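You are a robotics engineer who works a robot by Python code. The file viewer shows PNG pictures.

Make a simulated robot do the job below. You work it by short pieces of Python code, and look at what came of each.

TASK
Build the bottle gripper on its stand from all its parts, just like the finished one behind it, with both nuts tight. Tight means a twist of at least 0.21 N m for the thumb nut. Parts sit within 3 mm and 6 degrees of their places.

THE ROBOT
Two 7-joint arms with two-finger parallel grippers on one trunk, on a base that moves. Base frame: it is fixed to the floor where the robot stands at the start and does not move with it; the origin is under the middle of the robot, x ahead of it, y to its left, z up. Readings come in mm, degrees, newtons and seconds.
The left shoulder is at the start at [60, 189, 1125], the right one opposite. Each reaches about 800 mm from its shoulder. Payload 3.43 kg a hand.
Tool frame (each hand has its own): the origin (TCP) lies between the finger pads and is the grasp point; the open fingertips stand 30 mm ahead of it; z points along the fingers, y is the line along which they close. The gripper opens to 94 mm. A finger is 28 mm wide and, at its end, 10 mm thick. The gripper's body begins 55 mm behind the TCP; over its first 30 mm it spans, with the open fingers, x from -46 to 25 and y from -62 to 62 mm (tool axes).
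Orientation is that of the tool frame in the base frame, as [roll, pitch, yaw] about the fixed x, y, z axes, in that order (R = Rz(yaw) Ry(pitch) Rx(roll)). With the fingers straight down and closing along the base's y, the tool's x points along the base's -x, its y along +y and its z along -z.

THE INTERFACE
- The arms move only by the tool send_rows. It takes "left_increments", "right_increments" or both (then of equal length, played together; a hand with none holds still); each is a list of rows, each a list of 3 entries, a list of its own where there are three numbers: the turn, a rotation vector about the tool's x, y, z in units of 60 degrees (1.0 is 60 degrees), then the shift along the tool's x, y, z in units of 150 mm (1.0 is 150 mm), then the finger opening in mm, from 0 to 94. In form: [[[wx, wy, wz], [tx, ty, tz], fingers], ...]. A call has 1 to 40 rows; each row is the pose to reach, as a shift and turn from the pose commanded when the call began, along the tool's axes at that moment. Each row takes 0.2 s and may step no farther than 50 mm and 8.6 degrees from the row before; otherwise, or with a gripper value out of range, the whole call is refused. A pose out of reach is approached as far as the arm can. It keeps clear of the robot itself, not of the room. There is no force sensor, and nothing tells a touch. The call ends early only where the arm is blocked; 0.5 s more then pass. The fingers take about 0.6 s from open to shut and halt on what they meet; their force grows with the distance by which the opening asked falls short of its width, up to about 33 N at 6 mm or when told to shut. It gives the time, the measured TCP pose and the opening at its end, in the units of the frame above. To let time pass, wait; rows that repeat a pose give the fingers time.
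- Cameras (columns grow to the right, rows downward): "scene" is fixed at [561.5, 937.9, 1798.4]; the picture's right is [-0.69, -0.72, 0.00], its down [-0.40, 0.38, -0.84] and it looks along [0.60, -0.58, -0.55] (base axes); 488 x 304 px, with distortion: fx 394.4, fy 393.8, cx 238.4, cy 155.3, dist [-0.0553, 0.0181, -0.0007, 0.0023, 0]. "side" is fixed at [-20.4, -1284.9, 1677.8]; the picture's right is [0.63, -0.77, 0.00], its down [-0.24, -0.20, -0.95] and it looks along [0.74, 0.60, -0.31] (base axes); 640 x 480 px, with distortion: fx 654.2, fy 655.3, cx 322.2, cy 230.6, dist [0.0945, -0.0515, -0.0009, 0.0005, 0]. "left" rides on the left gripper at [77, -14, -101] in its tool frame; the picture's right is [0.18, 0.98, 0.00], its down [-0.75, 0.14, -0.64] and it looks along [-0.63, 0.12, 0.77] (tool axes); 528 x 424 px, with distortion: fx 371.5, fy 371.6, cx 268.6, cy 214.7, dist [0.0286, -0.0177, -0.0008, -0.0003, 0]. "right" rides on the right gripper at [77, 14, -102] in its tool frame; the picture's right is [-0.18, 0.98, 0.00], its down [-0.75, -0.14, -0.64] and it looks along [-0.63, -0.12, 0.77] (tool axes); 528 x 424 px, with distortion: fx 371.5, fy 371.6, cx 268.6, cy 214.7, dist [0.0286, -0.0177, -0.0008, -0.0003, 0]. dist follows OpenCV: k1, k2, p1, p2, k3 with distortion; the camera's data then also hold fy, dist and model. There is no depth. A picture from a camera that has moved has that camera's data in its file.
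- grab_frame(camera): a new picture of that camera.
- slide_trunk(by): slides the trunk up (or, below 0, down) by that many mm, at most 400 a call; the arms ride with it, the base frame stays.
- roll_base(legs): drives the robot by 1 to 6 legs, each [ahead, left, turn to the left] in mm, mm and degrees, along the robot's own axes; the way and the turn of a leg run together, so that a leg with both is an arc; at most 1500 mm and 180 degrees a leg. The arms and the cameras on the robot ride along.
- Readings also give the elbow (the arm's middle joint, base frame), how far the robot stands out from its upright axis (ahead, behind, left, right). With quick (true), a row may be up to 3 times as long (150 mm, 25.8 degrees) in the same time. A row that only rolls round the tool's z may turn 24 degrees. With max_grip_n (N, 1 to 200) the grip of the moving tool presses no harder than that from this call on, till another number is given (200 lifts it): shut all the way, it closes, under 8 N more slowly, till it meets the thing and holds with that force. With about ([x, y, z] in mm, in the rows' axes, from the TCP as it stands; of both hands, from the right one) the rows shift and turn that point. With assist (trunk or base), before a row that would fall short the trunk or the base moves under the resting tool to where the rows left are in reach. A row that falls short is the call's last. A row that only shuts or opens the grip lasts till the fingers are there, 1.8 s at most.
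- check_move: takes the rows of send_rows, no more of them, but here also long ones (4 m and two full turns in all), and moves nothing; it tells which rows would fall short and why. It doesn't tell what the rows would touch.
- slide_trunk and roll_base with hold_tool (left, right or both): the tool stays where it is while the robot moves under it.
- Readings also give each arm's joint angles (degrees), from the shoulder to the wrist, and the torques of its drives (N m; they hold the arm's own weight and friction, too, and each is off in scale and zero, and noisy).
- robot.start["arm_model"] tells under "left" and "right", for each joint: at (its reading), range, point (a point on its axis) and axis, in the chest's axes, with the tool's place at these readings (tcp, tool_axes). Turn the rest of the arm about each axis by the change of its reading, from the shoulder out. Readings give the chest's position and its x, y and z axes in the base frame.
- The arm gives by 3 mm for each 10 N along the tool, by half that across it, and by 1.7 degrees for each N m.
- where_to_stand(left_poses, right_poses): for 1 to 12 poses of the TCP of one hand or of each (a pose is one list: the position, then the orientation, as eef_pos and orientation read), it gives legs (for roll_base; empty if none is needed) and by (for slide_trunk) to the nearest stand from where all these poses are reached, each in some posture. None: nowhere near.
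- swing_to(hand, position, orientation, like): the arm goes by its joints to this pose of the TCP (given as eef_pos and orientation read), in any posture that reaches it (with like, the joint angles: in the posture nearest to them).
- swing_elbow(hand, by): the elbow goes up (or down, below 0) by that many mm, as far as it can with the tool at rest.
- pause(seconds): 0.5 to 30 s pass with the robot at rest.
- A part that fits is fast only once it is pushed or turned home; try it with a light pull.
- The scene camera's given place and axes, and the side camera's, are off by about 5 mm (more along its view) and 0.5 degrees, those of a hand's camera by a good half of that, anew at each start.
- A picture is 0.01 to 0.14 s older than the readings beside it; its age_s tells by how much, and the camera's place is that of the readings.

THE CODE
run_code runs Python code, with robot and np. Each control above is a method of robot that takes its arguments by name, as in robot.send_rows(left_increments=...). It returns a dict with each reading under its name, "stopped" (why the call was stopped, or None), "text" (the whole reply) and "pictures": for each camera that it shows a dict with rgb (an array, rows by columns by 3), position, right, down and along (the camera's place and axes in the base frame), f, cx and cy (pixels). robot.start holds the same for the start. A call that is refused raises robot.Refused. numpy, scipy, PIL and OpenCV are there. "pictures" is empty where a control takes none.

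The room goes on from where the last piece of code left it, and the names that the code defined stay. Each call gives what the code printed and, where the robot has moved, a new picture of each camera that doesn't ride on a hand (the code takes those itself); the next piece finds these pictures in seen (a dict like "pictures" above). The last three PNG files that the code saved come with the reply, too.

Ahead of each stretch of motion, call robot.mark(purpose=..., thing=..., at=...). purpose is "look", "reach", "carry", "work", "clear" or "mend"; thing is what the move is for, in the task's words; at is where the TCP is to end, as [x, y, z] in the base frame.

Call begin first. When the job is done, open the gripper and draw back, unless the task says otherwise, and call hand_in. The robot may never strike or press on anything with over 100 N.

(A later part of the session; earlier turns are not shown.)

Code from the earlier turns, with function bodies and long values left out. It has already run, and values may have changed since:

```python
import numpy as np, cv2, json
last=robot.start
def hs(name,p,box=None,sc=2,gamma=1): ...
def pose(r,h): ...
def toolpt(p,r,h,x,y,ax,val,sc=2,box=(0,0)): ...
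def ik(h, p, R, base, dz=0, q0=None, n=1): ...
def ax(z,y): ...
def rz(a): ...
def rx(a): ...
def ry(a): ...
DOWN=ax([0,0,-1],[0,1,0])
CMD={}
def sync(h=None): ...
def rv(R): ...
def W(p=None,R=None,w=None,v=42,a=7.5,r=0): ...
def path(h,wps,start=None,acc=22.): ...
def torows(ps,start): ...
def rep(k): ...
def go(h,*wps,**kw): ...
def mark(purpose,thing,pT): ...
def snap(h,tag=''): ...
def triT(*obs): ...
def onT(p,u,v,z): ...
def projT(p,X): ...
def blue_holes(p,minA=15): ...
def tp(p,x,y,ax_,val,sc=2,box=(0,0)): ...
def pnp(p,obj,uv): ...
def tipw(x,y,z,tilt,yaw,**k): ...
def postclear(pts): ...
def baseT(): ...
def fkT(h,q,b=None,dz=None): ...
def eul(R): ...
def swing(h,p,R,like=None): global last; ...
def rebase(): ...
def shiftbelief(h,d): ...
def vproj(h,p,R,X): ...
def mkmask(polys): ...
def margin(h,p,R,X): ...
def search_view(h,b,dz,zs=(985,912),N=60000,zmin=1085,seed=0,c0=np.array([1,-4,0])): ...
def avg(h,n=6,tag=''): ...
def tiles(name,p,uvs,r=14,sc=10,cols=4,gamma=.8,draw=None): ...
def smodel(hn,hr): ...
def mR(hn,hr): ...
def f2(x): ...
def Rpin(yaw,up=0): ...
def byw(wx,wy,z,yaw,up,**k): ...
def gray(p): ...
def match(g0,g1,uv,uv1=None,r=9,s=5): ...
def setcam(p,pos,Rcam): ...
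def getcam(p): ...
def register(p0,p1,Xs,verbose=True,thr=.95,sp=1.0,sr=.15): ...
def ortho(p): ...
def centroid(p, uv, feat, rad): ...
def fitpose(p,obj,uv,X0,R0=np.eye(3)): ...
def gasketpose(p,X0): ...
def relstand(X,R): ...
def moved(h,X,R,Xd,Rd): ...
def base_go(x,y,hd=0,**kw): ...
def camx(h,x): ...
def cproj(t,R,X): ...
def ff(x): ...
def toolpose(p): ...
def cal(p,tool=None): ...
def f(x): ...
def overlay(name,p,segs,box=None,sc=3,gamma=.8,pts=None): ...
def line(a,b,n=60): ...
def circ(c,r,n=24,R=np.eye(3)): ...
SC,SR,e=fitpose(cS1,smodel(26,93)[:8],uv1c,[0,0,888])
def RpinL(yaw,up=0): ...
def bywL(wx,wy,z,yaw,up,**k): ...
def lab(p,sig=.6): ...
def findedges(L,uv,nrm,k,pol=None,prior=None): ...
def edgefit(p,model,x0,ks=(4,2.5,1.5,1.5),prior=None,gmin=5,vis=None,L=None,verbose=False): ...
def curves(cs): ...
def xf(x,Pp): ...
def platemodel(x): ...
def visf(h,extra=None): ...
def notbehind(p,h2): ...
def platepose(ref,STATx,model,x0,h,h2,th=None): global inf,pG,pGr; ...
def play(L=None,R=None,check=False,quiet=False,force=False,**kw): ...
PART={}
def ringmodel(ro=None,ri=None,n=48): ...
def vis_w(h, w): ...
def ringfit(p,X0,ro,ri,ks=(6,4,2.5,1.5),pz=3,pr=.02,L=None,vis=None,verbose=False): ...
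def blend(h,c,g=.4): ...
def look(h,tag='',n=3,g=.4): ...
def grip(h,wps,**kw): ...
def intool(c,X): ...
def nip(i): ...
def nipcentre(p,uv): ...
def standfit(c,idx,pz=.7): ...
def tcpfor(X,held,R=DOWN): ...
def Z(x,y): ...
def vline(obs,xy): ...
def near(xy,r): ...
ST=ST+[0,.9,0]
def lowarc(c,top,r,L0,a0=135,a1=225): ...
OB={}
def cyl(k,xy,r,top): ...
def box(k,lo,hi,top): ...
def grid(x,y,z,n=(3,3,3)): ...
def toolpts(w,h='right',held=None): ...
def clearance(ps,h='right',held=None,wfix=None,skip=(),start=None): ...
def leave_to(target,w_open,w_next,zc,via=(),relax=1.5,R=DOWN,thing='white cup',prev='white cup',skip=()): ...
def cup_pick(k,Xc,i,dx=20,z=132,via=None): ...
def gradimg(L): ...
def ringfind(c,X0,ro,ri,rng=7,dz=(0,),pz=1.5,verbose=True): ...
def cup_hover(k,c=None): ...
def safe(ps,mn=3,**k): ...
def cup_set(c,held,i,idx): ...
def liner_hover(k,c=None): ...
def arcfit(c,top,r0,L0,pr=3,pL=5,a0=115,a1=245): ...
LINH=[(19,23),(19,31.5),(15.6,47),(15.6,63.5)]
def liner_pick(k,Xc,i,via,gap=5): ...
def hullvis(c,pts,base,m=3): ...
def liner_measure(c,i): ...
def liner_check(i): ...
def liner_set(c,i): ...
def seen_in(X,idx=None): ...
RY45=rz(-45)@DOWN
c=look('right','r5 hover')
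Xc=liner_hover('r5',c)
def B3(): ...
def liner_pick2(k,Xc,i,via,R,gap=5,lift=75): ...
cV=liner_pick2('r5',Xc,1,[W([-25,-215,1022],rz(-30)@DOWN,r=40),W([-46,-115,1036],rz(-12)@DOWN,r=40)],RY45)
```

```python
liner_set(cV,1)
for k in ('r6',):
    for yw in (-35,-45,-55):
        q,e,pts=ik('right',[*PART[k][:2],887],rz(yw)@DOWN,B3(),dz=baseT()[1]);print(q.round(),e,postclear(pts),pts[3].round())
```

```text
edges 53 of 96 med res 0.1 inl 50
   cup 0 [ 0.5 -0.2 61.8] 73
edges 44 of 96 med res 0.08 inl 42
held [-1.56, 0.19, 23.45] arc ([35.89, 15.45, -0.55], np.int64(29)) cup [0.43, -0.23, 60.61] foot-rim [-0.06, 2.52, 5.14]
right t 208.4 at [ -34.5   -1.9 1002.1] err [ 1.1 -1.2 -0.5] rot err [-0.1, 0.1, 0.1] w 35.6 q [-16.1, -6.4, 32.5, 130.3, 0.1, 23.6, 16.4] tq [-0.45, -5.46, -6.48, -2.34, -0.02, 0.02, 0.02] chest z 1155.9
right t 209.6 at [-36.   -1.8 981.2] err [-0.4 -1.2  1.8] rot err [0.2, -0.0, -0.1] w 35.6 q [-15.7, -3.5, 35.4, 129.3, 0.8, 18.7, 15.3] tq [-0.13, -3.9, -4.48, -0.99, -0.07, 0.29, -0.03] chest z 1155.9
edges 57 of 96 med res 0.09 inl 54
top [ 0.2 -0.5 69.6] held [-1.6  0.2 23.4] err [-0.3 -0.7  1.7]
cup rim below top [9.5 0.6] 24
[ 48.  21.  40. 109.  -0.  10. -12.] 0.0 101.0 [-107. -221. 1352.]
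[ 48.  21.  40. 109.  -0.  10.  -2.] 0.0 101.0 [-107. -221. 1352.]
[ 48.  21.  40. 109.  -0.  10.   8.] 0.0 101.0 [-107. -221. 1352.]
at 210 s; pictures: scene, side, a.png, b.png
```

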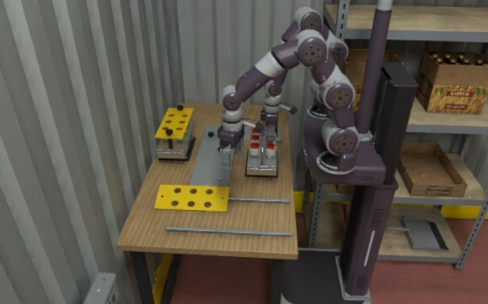

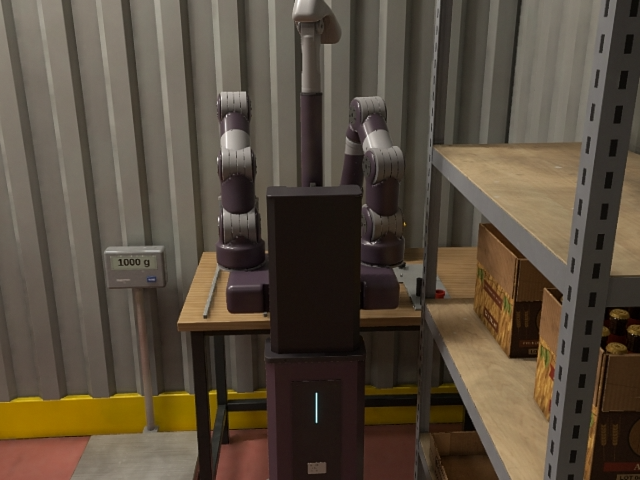

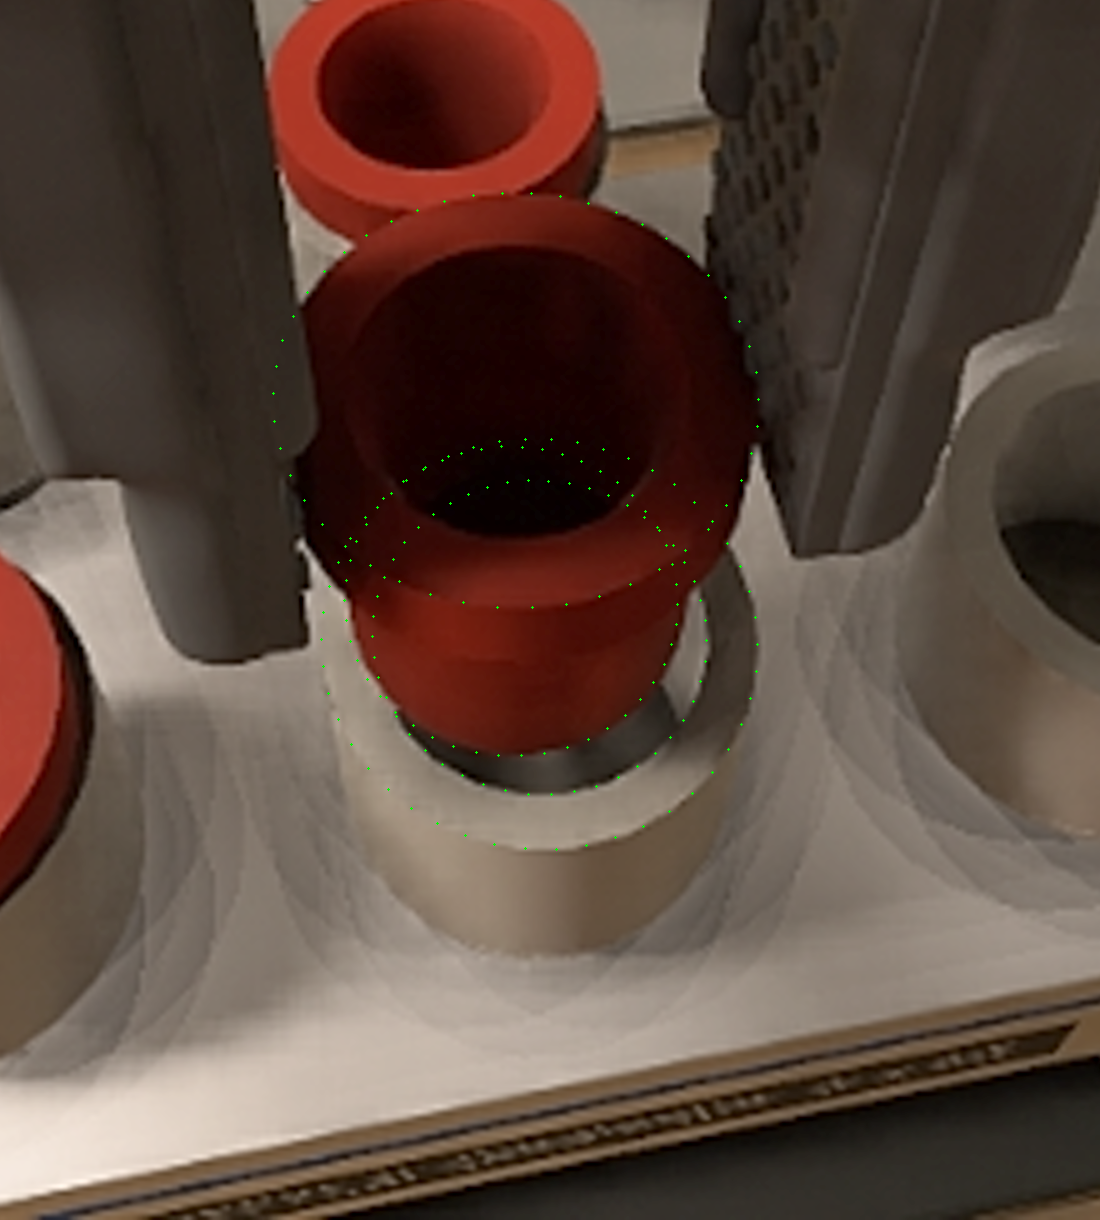

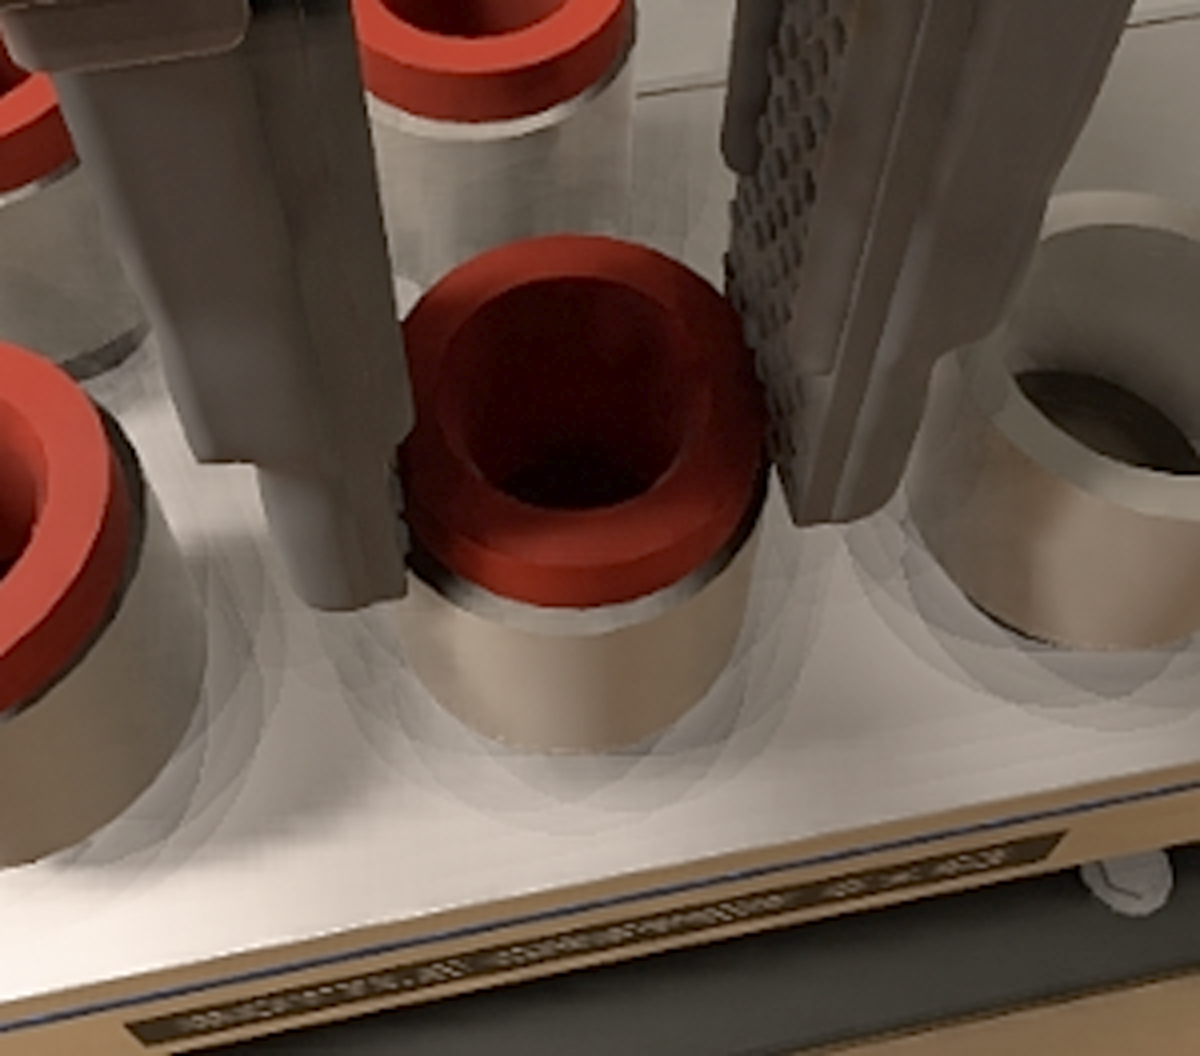

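```python
PART['s1']=np.array([-63,-231,885.]);cyl('s1',PART['s1'],9.5,886);cyl('s2',PART['s2'],9.5,886);cyl('r6',PART['r6'],19,865)
leave_to([PART['r6'][0],PART['r6'][1]+1.5,908],48,56,1006,via=[W([-44,-110,1014],rz(-12)@DOWN,r=40),W([-48,-190,1000],rz(-32)@DOWN,r=40)],R=RY45,skip=('c1','l1'),thing='red liner',prev='red liner')
c=look('right','r6 hover');Xc=liner_hover('r6',c)
for k,(ro,ri) in dict(s1=(9.4,4.6),s2=(9.4,4.6)).items():
    x,inf=ringfind(c,PART[k],ro,ri,rng=4,pz=.5);print(k,x.round(2))
```

```text
clear [(9.2, 'c0'), (9.3, 'c2'), (10.1, 'l2'), (13.9, 'rodR')]
right t 212.9 at [ -51.7 -282.3  907.7] err [ 0.3 -2.7 -0.3] rot err [0.14, 0.0, 0.3] w 55.8 q [48.1, 17.4, 38.4, 111.0, 0.9, 13.3, -3.8] tq [-0.97, -10.12, -7.0, -1.55, -0.09, -0.05, 0.02] chest z 1156.8
  blend [0.6, -2.7, -0.6] [0.2, -0.01, 0.26]
edges 86 of 96 med res 0.12 inl 84
r6 [ -52.5 -281.2  864.7] [-0.5 -0.1 -0.4]
edges 77 of 96 med res 0.12 inl 73
s1 [ -62.7 -230.4  886.     9.4    4.6]
edges 96 of 96 med res 0.13 inl 86
s2 [   7.3 -230.5  885.3    9.4    4.5]
at 213 s; pictures: scene, side, a.png
```

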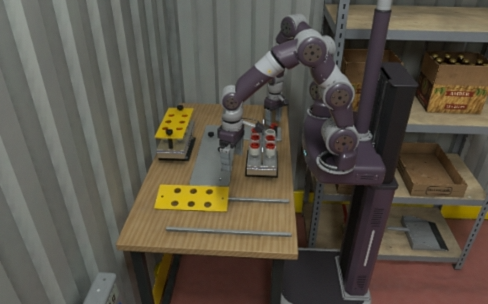

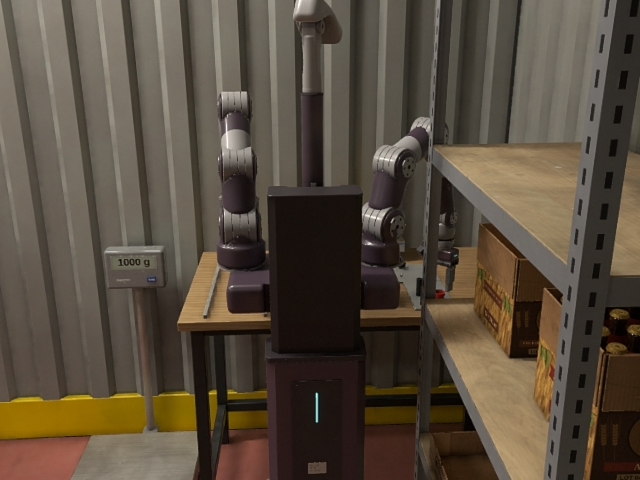

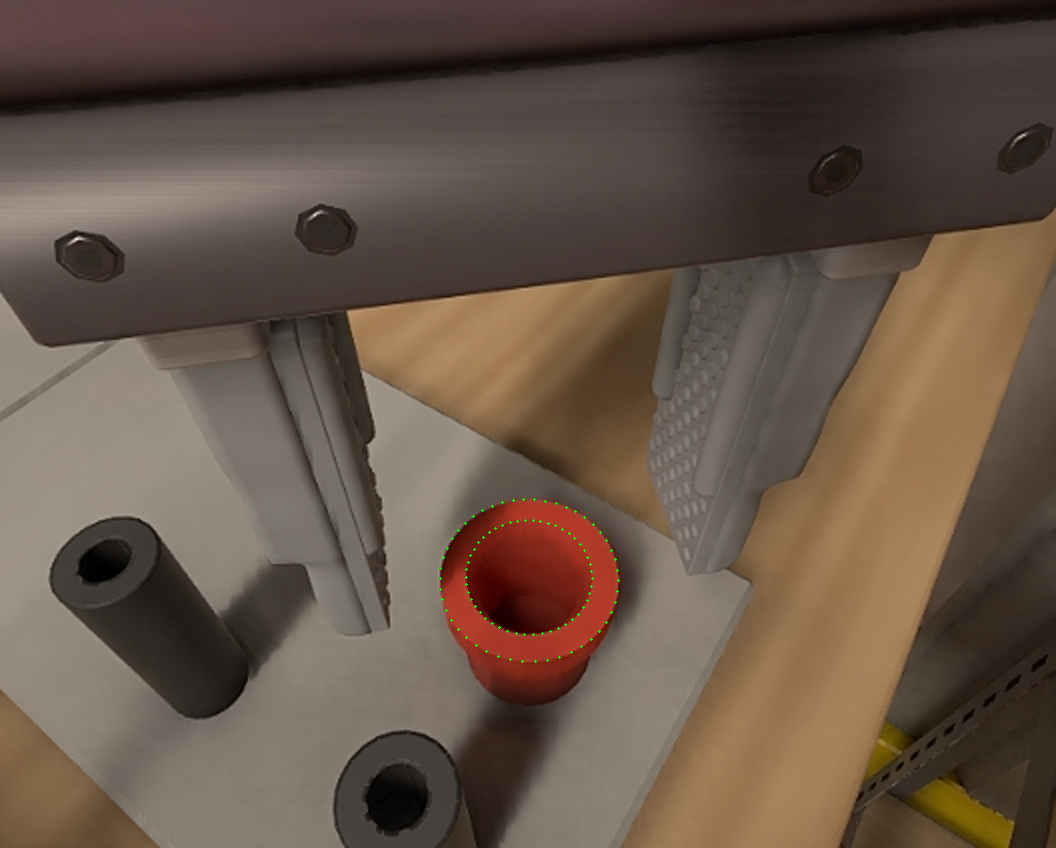

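```python
PART['s1']=np.array([-62.7,-230.4,885.6]);PART['s2']=np.array([7.4,-230.5,885.4]);cyl('s1',PART['s1'],9.5,886);cyl('s2',PART['s2'],9.5,886)
cR6=c
cV=liner_pick2('r6',Xc,0,[W([-52,-205,1016],rz(-28)@DOWN,r=40),W([-48,-120,1034],rz(-10)@DOWN,r=25)],RY45,lift=80)
top,foot,rim=liner_measure(cV,0)
```

```text
clear [(19.7, 's1'), (27.7, 's2'), (32.7, 'board2'), (36.7, 'table')]
  clear [(3.9, 'c0'), (19.6, 's1'), (23.1, 'rodR'), (26.7, 'c1')]
w 36.6
edges 63 of 96 med res 0.08 inl 63
held [-0.23, 0.14, 23.67]
right t 217.2 at [ -37.4  -61.7 1014.4] err [-2.9  1.9 -2. ] rot err [-0.2, -0.3, -0.1] w 36.6 q [-0.7, -10.0, 31.1, 133.0, -0.3, 25.5, 1.3] tq [-0.69, -4.4, -6.04, -2.83, -0.09, -0.08, 0.04] chest z 1156.9
  blend [-2.6, 2.4, -2.5] [-0.14, -0.31, -0.08]
edges 63 of 96 med res 0.1 inl 59
edges 27 of 96 med res 0.11 inl 25
held [-0.41, 0.09, 23.89] arc ([35.97, 15.45, 0.03], np.int64(25)) cup [0.11, 0.2, 60.14] foot-rim [-2.26, 2.47, 2.34]
at 217 s; pictures: scene, side, a.png
```

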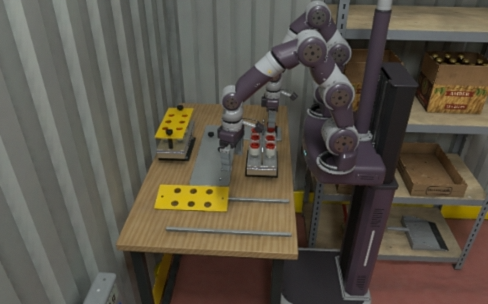

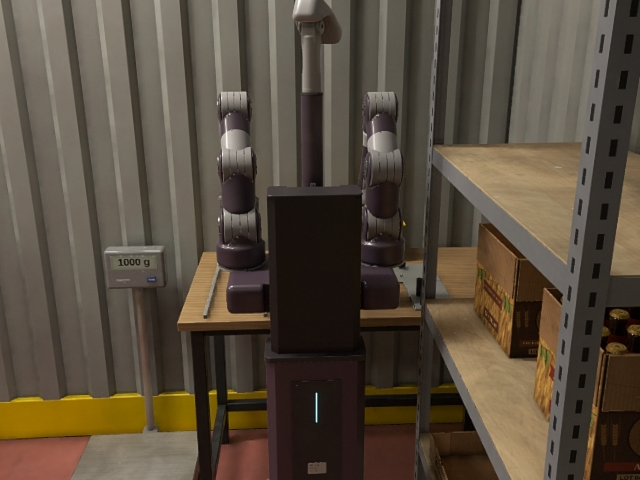

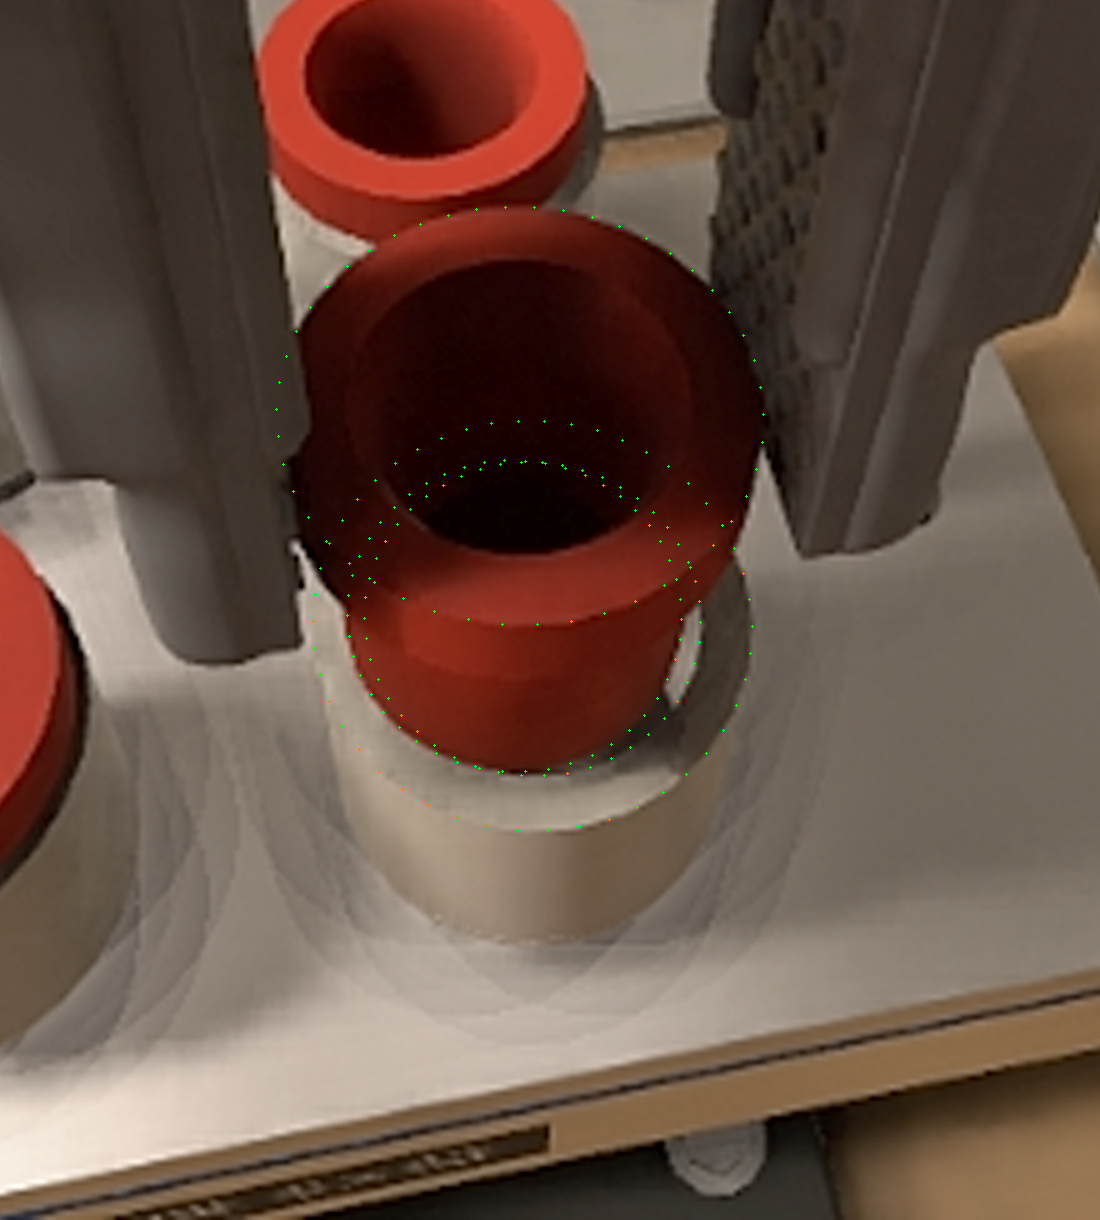

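```python
p0=CMD['right'][0];ptop=p0+np.r_[.75*(rim-foot)[:2],0];g=foot[2]-rim[2];zend=p0[2]-(top[2]-(rim[2]+8.8))
go('right',W(ptop+[0,0,-.2],DOWN,v=4,r=1),W(ptop+[0,0,-g-9],v=6))
assert pose(last,'right')[0][2]-CMD['right'][0][2]<4.5
go('right',W([ptop[0],ptop[1],zend-2],v=8))
e=liner_check(0);assert abs(e[2]-69.6)<2.3;cyl('l0',nip(0),19,958.5)
```

```text
right t 218.2 at [ -34.6  -62.9 1005.9] err [0.8 0.1 3.4] rot err [-0.2, 0.2, 0.0] w 36.6 q [-0.2, -8.0, 32.3, 131.8, -0.4, 23.9, 1.0] tq [-0.11, -5.74, -6.59, -2.85, 0.07, -0.47, 0.01] chest z 1156.9
right t 219.3 at [-33.5 -63.2 982.5] err [ 1.9 -0.2  3.7] rot err [-0.2, 0.1, -0.1] w 36.6 q [-0.2, -4.8, 35.7, 130.8, -0.6, 18.3, 1.2] tq [-0.16, -4.89, -6.2, -3.08, 0.04, -0.57, -0.04] chest z 1156.9
edges 53 of 96 med res 0.09 inl 51
top [ 1.4  0.3 69.9] held [-0.7  0.1 24.4] err [ 1.6 -0.2  3.4]
cup rim below top [11.4 -0.4] 27
at 219 s; pictures: scene, side, b.png
```

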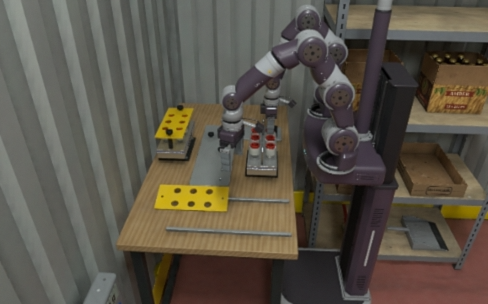

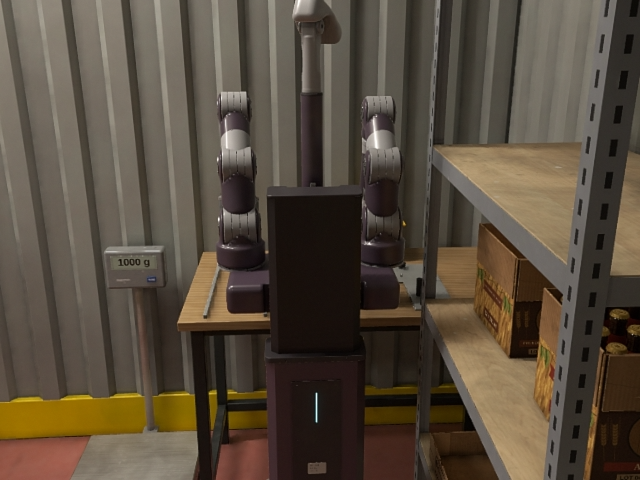

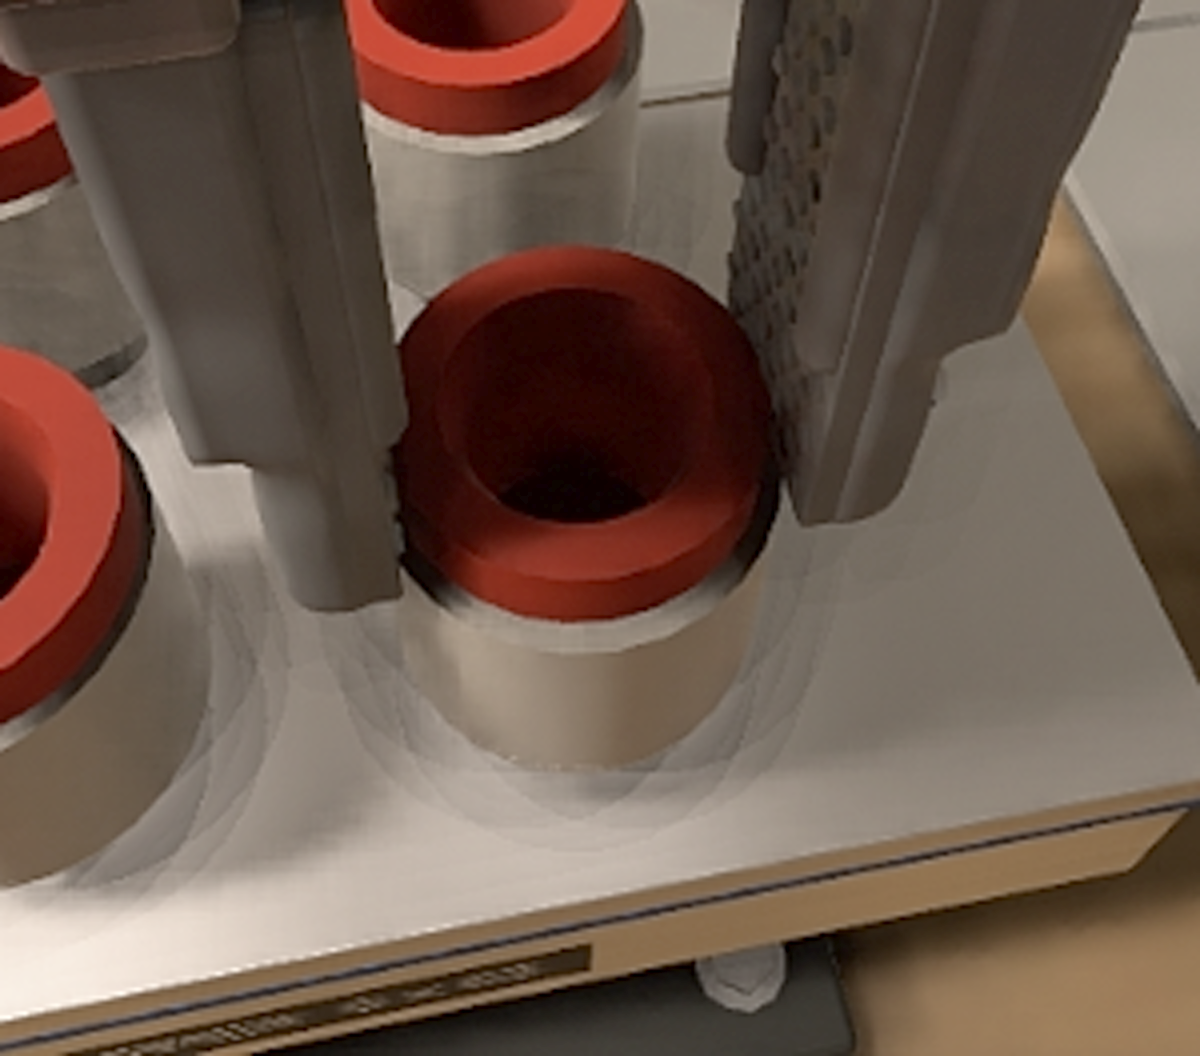

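```python
leave_to([PART['s2'][0]-1,PART['s2'][1]+1,921],48,40,1008,via=[W([-36,-120,1020],r=30),W([-12,-190,1005],r=30)],R=DOWN,skip=('c0','l0'),thing='black spacer',prev='red liner',relax=2.5)
c=look('right','s2 hover')
x,inf=ringfind(c,PART['s2'],9.4,4.55,rng=5,pz=.7);print(x,x[:3]-PART['s2']);Xs=x[:3]
print(arcfit(c,Xs,9.4,61,pr=.001))
overlay('a.png',c,[circ(Xs,9.4,36),circ(Xs,4.55,24),circ(Xs-[0,0,61],9.4,36)],box=(160,180,380,424),sc=5,gamma=.6)
print(LINH)
```

```text
clear [(4.6, 'rodR'), (8.8, 'c1'), (9.5, 'l1'), (10.8, 's2')]
right t 222.4 at [   9.  -229.1  922.8] err [2.6 0.4 1.8] rot err [0.2, 0.0, 0.0] w 40.5 q [32.8, 16.9, 35.9, 110.2, 0.7, 17.1, -33.2] tq [-0.58, -10.3, -7.35, -1.76, -0.05, -0.08, 0.05] chest z 1155.5
  blend [2.5, 0.7, 1.9] [0.22, -0.0, 0.02]
edges 77 of 96 med res 0.16 inl 70
[   6.  -230.5  887.2    9.4    4.6] [-1.4 -0.   1.8]
([58.58, 9.4, -0.62], np.int64(28))
[(19, 23), (19, 31.5), (15.6, 47), (15.6, 63.5)]
at 222 s; pictures: scene, side, a.png
```

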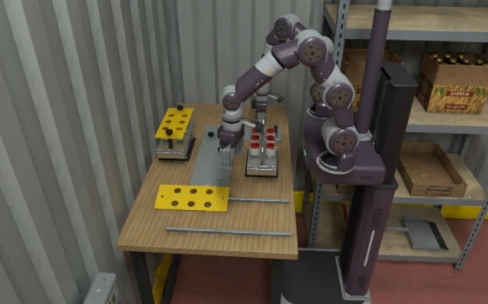

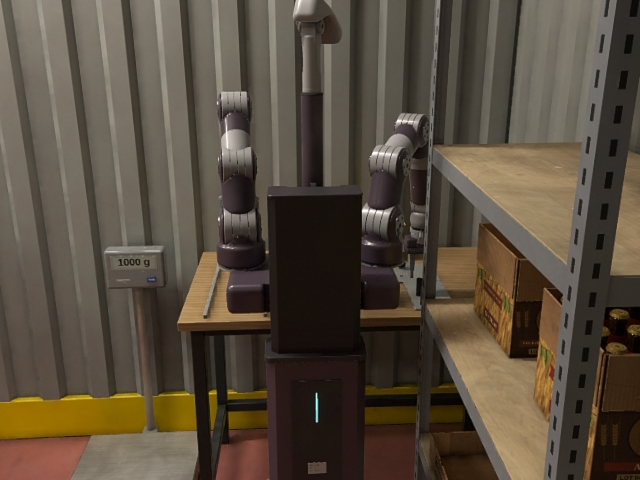

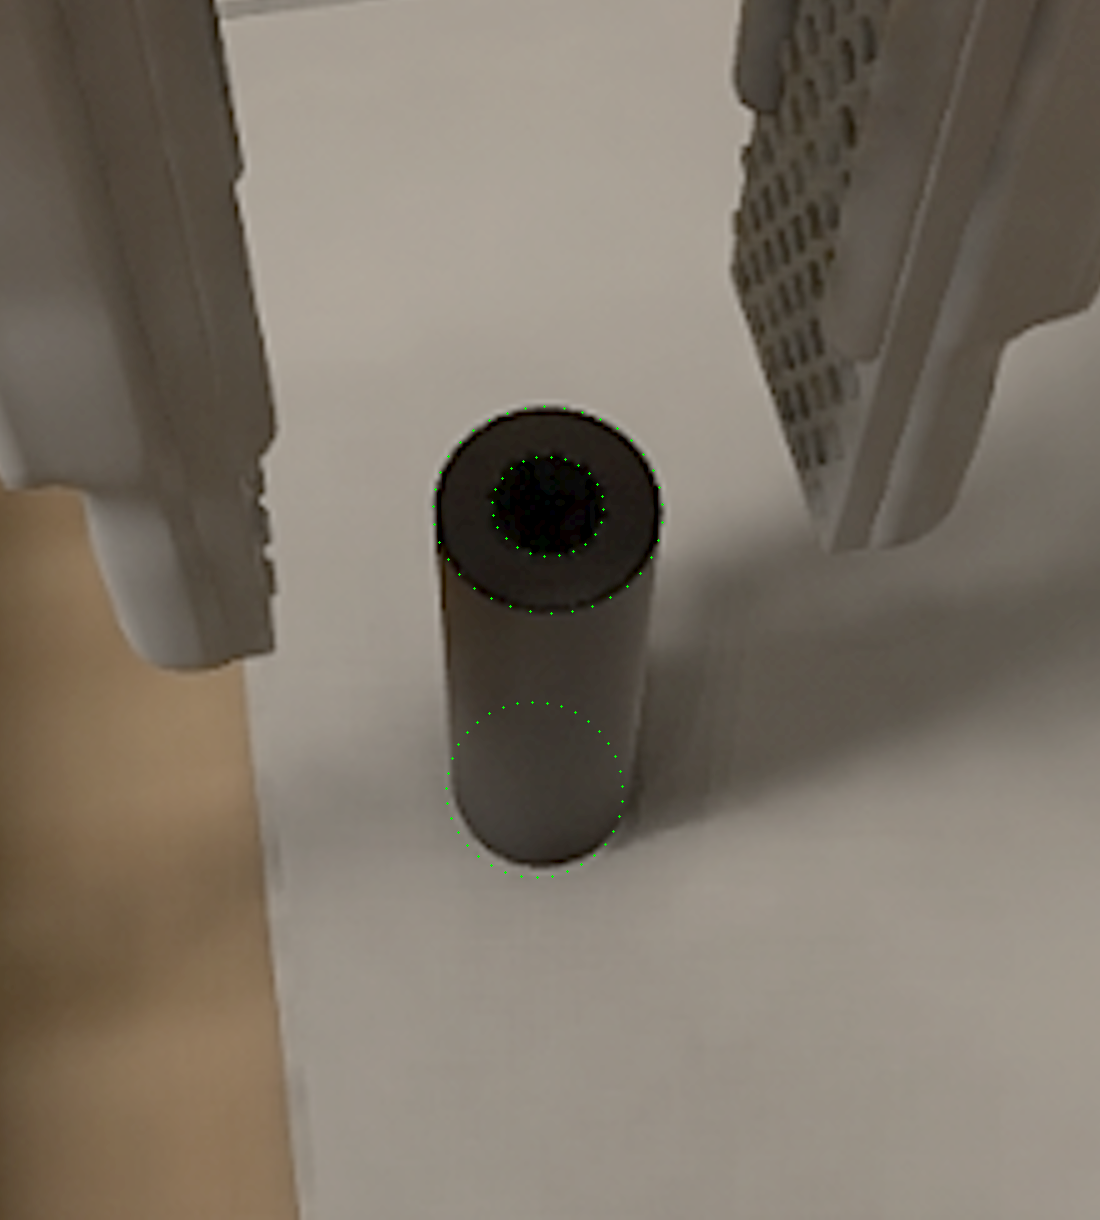

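```python
cS=c
def spmodel(c):
    # x: top xyz, ro, ri, foot dx, dy, length
    cam=getcam(c)[0]
    def m(x):
        top=x[:3];ft=top+[x[5],x[6],-x[7]];d=cam-ft;a=np.degrees(np.arctan2(d[1],d[0]));h=np.degrees(np.arccos(x[3]/np.linalg.norm(d[:2])))
        cs=[('c',top,x[3],48),('c',top,x[4],24),('c',ft,x[3],30,a-h+5,a+h-5)]
        for s in(1,-1):
            e=x[3]*np.array([np.cos(np.radians(a+s*h)),np.sin(np.radians(a+s*h)),0]);cs.append(('l',top+e+.08*(ft-top),ft+e-.05*(ft-top),20))
        return curves(cs)
    return m
for cc,X in ((cS,[7.4,-230.5,884.5]),(cR6,[7.4,-230.5,884.5])):
    for z in (884.3,885.3):
        x0=ringfit(cc,[X[0],X[1],z],9.5,4.5,pz=.01,pr=.5)[0]
        x,inf=edgefit(cc,spmodel(cc),[*x0,0,0,60],ks=(3,2,1.5),prior=np.array([5,5,.01,1,1,.01,1,5]),vis=vis_w('right',cc['w']));print(x.round(2).tolist(),inf['inl'],inf['n'])
```

```text
[7.58, -230.89, 884.3, 9.59, 4.73, -0.0, -0.66, 59.88] 127 133
[7.05, -230.76, 885.3, 9.52, 4.7, -0.0, -0.65, 59.44] 127 133
[8.08, -230.61, 884.3, 9.52, 4.56, -0.0, -0.33, 59.88] 129 139
[7.26, -230.5, 885.3, 9.45, 4.52, -0.0, -0.33, 59.4] 129 139
at 222 s; pictures: none, as the robot has not moved
```

```python
ROD={'L':ST+[0,118,93],'R':ST+[0,-118,93]};print(ROD,SC,SR)
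SPH=[(9.5,4),(9.5,24),(9.5,44),(9.5,64)]
def spacer_pick(k,Xs,rod,via,gap=28):
    ps=path('right',[W(Xs+[0,0,4],DOWN,34,v=14)]);safe(ps,skip=(k,),mn=2)
    p,R,_=ps[-1];st=(p,R,0.);end=ROD[rod]+[0,0,64+gap]
    ps2=path('right',[W(p+[0,0,22],v=12),W(p+[0,0,90],v=36,r=30),*via,W(end,DOWN,v=30)],start=st);safe(ps2,held=SPH,wfix=19,skip=(k,),start=st)
    t=play(R=ps+ps2,check=True);assert 'every row' in t,t
    play(R=ps+[st],quiet=True);print('w',last['right_gripper_width']);assert 15<last['right_gripper_width']<21;OB.pop(k)
    c=cal(avg('right',3,'spacer held'));hs('b.png',c,(160,160,380,424),4,.6)
    mark('carry','black spacer',ROD[rod]+[0,0,-19]);play(R=ps2)
    return c,look('right','spacer over',4)
Xs=np.array([7.6,-230.9,884.3])
cH,cV=spacer_pick('s2',Xs,'L',[W([5,-170,1068],r=50)])
hs('a.png',cV,(130,160,400,424),4,.6)
```

```text
{'L': array([ -3. , 117.4, 981. ]), 'R': array([  -3. , -118.6,  981. ])} [ -4.8  -1.2 887.8] [[ 1. -0.  0.]
 [ 0.  1.  0.]
 [-0. -0.  1.]]
  clear [(33.3, 'board2'), (37.3, 'table'), (44.4, 'rodR'), (48.7, 's1')]
  clear [(21.4, 'rodR'), (26.8, 'rodL'), (47.1, 'l3'), (47.4, 's1')]
w 18.2
right t 227.9 at [  -3.8  118.  1073.8] err [-0.8  0.6  0.8] rot err [-0.2, 0.1, 0.0] w 18.2 q [-36.4, 0.1, 22.1, 113.7, -0.2, 44.1, 36.8] tq [0.06, -8.09, -7.1, -3.54, 0.03, -0.05, -0.01] chest z 1155.8
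  blend [-1.3, 0.6, 0.3] [-0.17, 0.06, 0.04]
at 228 s; pictures: scene, side, b.png, a.png
```

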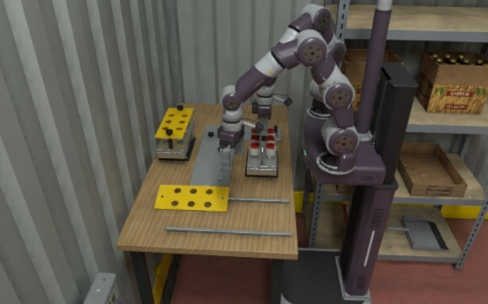

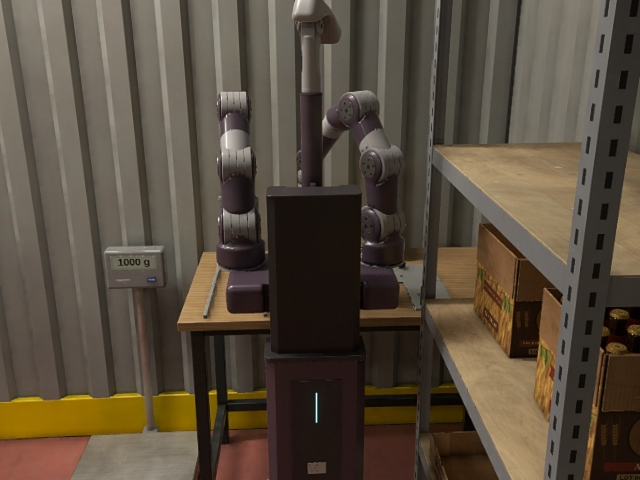

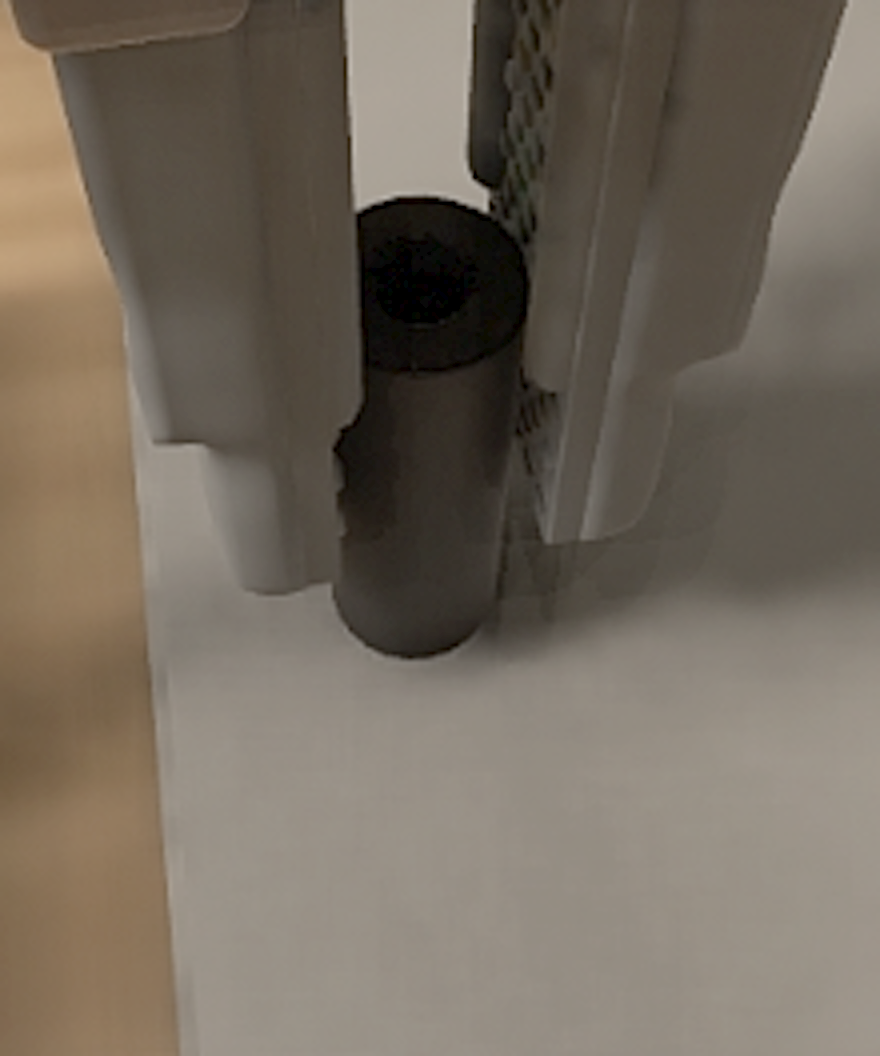

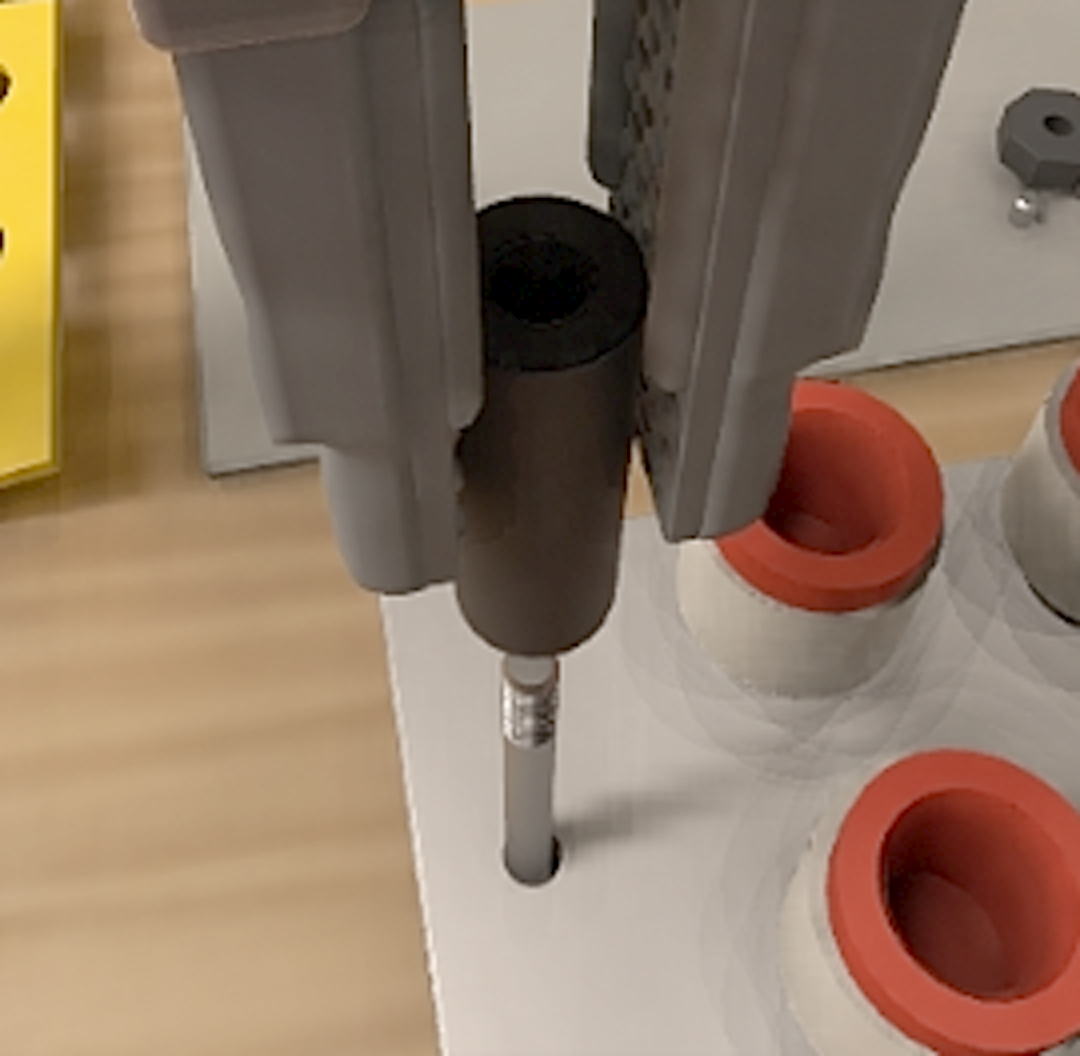

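```python
def spacer_fit(c,z0=3.5,pzz=1.5):
    pt,Rt=c['tool'];top=pt+Rt@[0,0,z0];vis=vis_w('right',c['w'])
    x0,_=ringfind(c,top,9.55,4.6,rng=2.1,pz=pzz,verbose=False)
    x,inf=edgefit(c,spmodel(c),[*x0[:3],9.55,4.6,0,0,59.9],ks=(4,2.5,1.5,1.5),prior=np.array([5,5,pzz,.02,.2,3,3,.01]),vis=vis)
    foot=x[:3]+[x[5],x[6],-x[7]]
    print('spacer top',intool(c,x[:3]).round(2).tolist(),'foot',intool(c,foot).round(2).tolist(),'tilt',x[5:7].round(2).tolist(),inf['inl'],inf['n']);return x[:3],foot
tH,fH=spacer_fit(cH);print(tH,fH)
tV,fV=spacer_fit(cV);print(tV,fV)
def liners_in(c,extra=None):
    vis=vis_w('right',c['w']);
    if extra is not None: vis=hullvis(c,extra,vis)
    out={}
    for j in range(6):
        X=nip(j)+[0,0,70];g=projT(c,circ(X,19));ok=vis(g)&(g[:,0]>3)&(g[:,0]<524)&(g[:,1]>3)&(g[:,1]<420)
        if ok.mean()>.45:
            y,nf=ringfit(c,X,18.9,13.27,ks=(6,4,2.5,1.5),pz=3,vis=vis);print('   liner',j,(y[:3]-nip(j)).round(2).tolist(),nf['inl']);out[j]=y[:3]
    return out
LV=liners_in(cV)
overlay('a.png',cV,[circ(fV,9.55,36),circ(tV,9.55,36),circ(ROD['L'],4,24),circ(ROD['L']-[0,0,20],4,24),circ(ROD['L']-[0,0,83],4,24)],box=(235,290,295,390),sc=12,gamma=.7)
hs('b.png',cV,(235,290,295,390),12,.7)
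```

```text
spacer top [1.46, 0.45, 2.14] foot [0.44, 0.07, 62.04] tilt [1.15, -0.18] 46 47
[   6.3 -231.5  886.1] [   7.5 -231.6  826.2]
spacer top [0.35, 0.15, 3.44] foot [-0.21, -0.3, 63.34] tilt [0.54, -0.52] 48 48
[  -4.6  118.1 1069.8] [  -4.1  117.6 1009.9]
   liner 1 [0.45, -0.53, 71.01] 86
   liner 2 [-0.5, -0.36, 70.55] 87
   liner 3 [0.71, 0.36, 70.79] 57
   liner 4 [0.21, -0.45, 71.0] 77
   liner 5 [-0.43, 0.11, 70.54] 53
at 228 s; pictures: a.png, b.png
```

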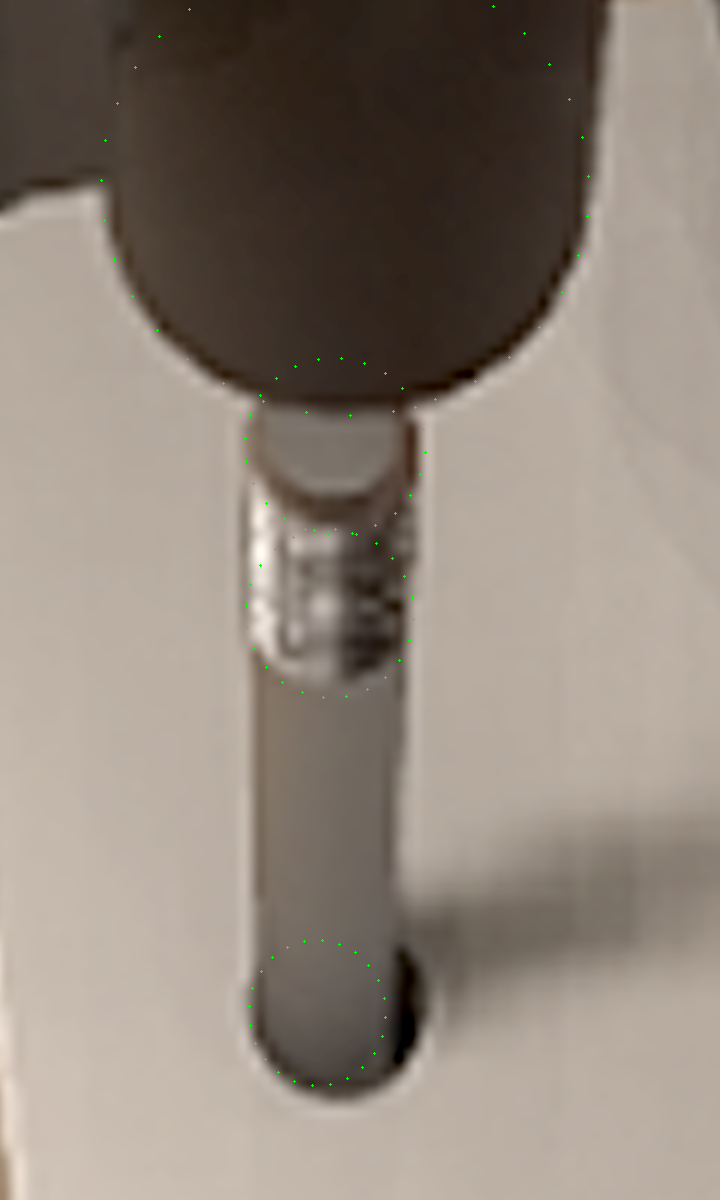

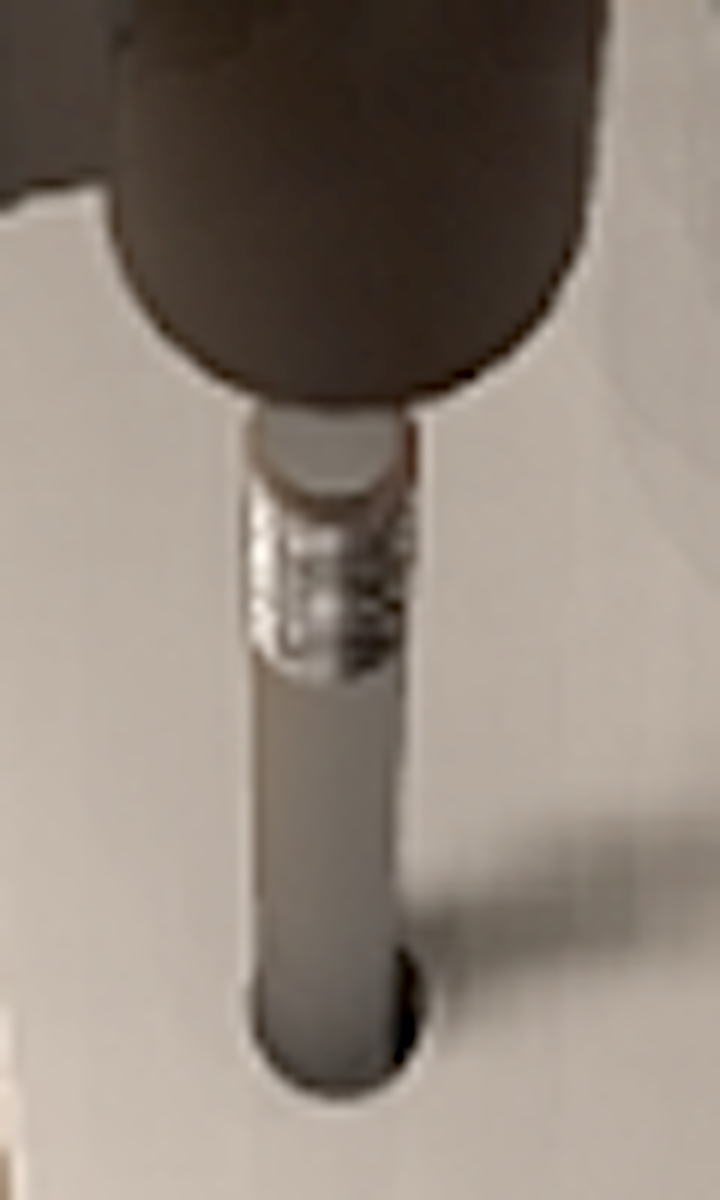

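```python
tipL=np.array([-2.7,117.6,981.8]);p0=CMD['right'][0];d=tipL-fV
go('right',W(p0+[d[0],d[1],d[2]+4],DOWN,v=14,r=2),W(p0+[d[0],d[1],d[2]-5],v=4))
c2=cal(avg('right',3,'spacer on'));t2,f2=spacer_fit(c2);L2=liners_in(c2)
sh=np.mean([L2[j]-LV[j] for j in L2 if j in LV],0);print('shift',sh,'foot-tip',f2-sh-tipL)
hs('a.png',c2,(130,160,400,424),4,.6)
```

```text
right t 229.3 at [  -1.8  118.6 1039.5] err [ 1.1  0.6 -0.6] rot err [-0.2, 0.2, 0.0] w 18.2 q [-36.1, 3.2, 25.2, 113.8, -0.2, 37.8, 36.5] tq [-0.06, -8.63, -7.42, -3.07, 0.03, -0.05, -0.03] chest z 1155.8
spacer top [0.53, 0.28, 3.22] foot [-0.12, -0.28, 63.12] tilt [0.5, -0.77] 48 50
   liner 1 [0.1, -0.62, 70.91] 50
   liner 2 [-0.97, -0.21, 70.72] 93
   liner 4 [-0.22, -0.39, 71.09] 79
   liner 5 [-1.12, 0.5, 71.06] 40
shift [-0.5  0.1  0.2] foot-tip [ 1.2  0.2 -5.4]
at 229 s; pictures: scene, side, a.png
```

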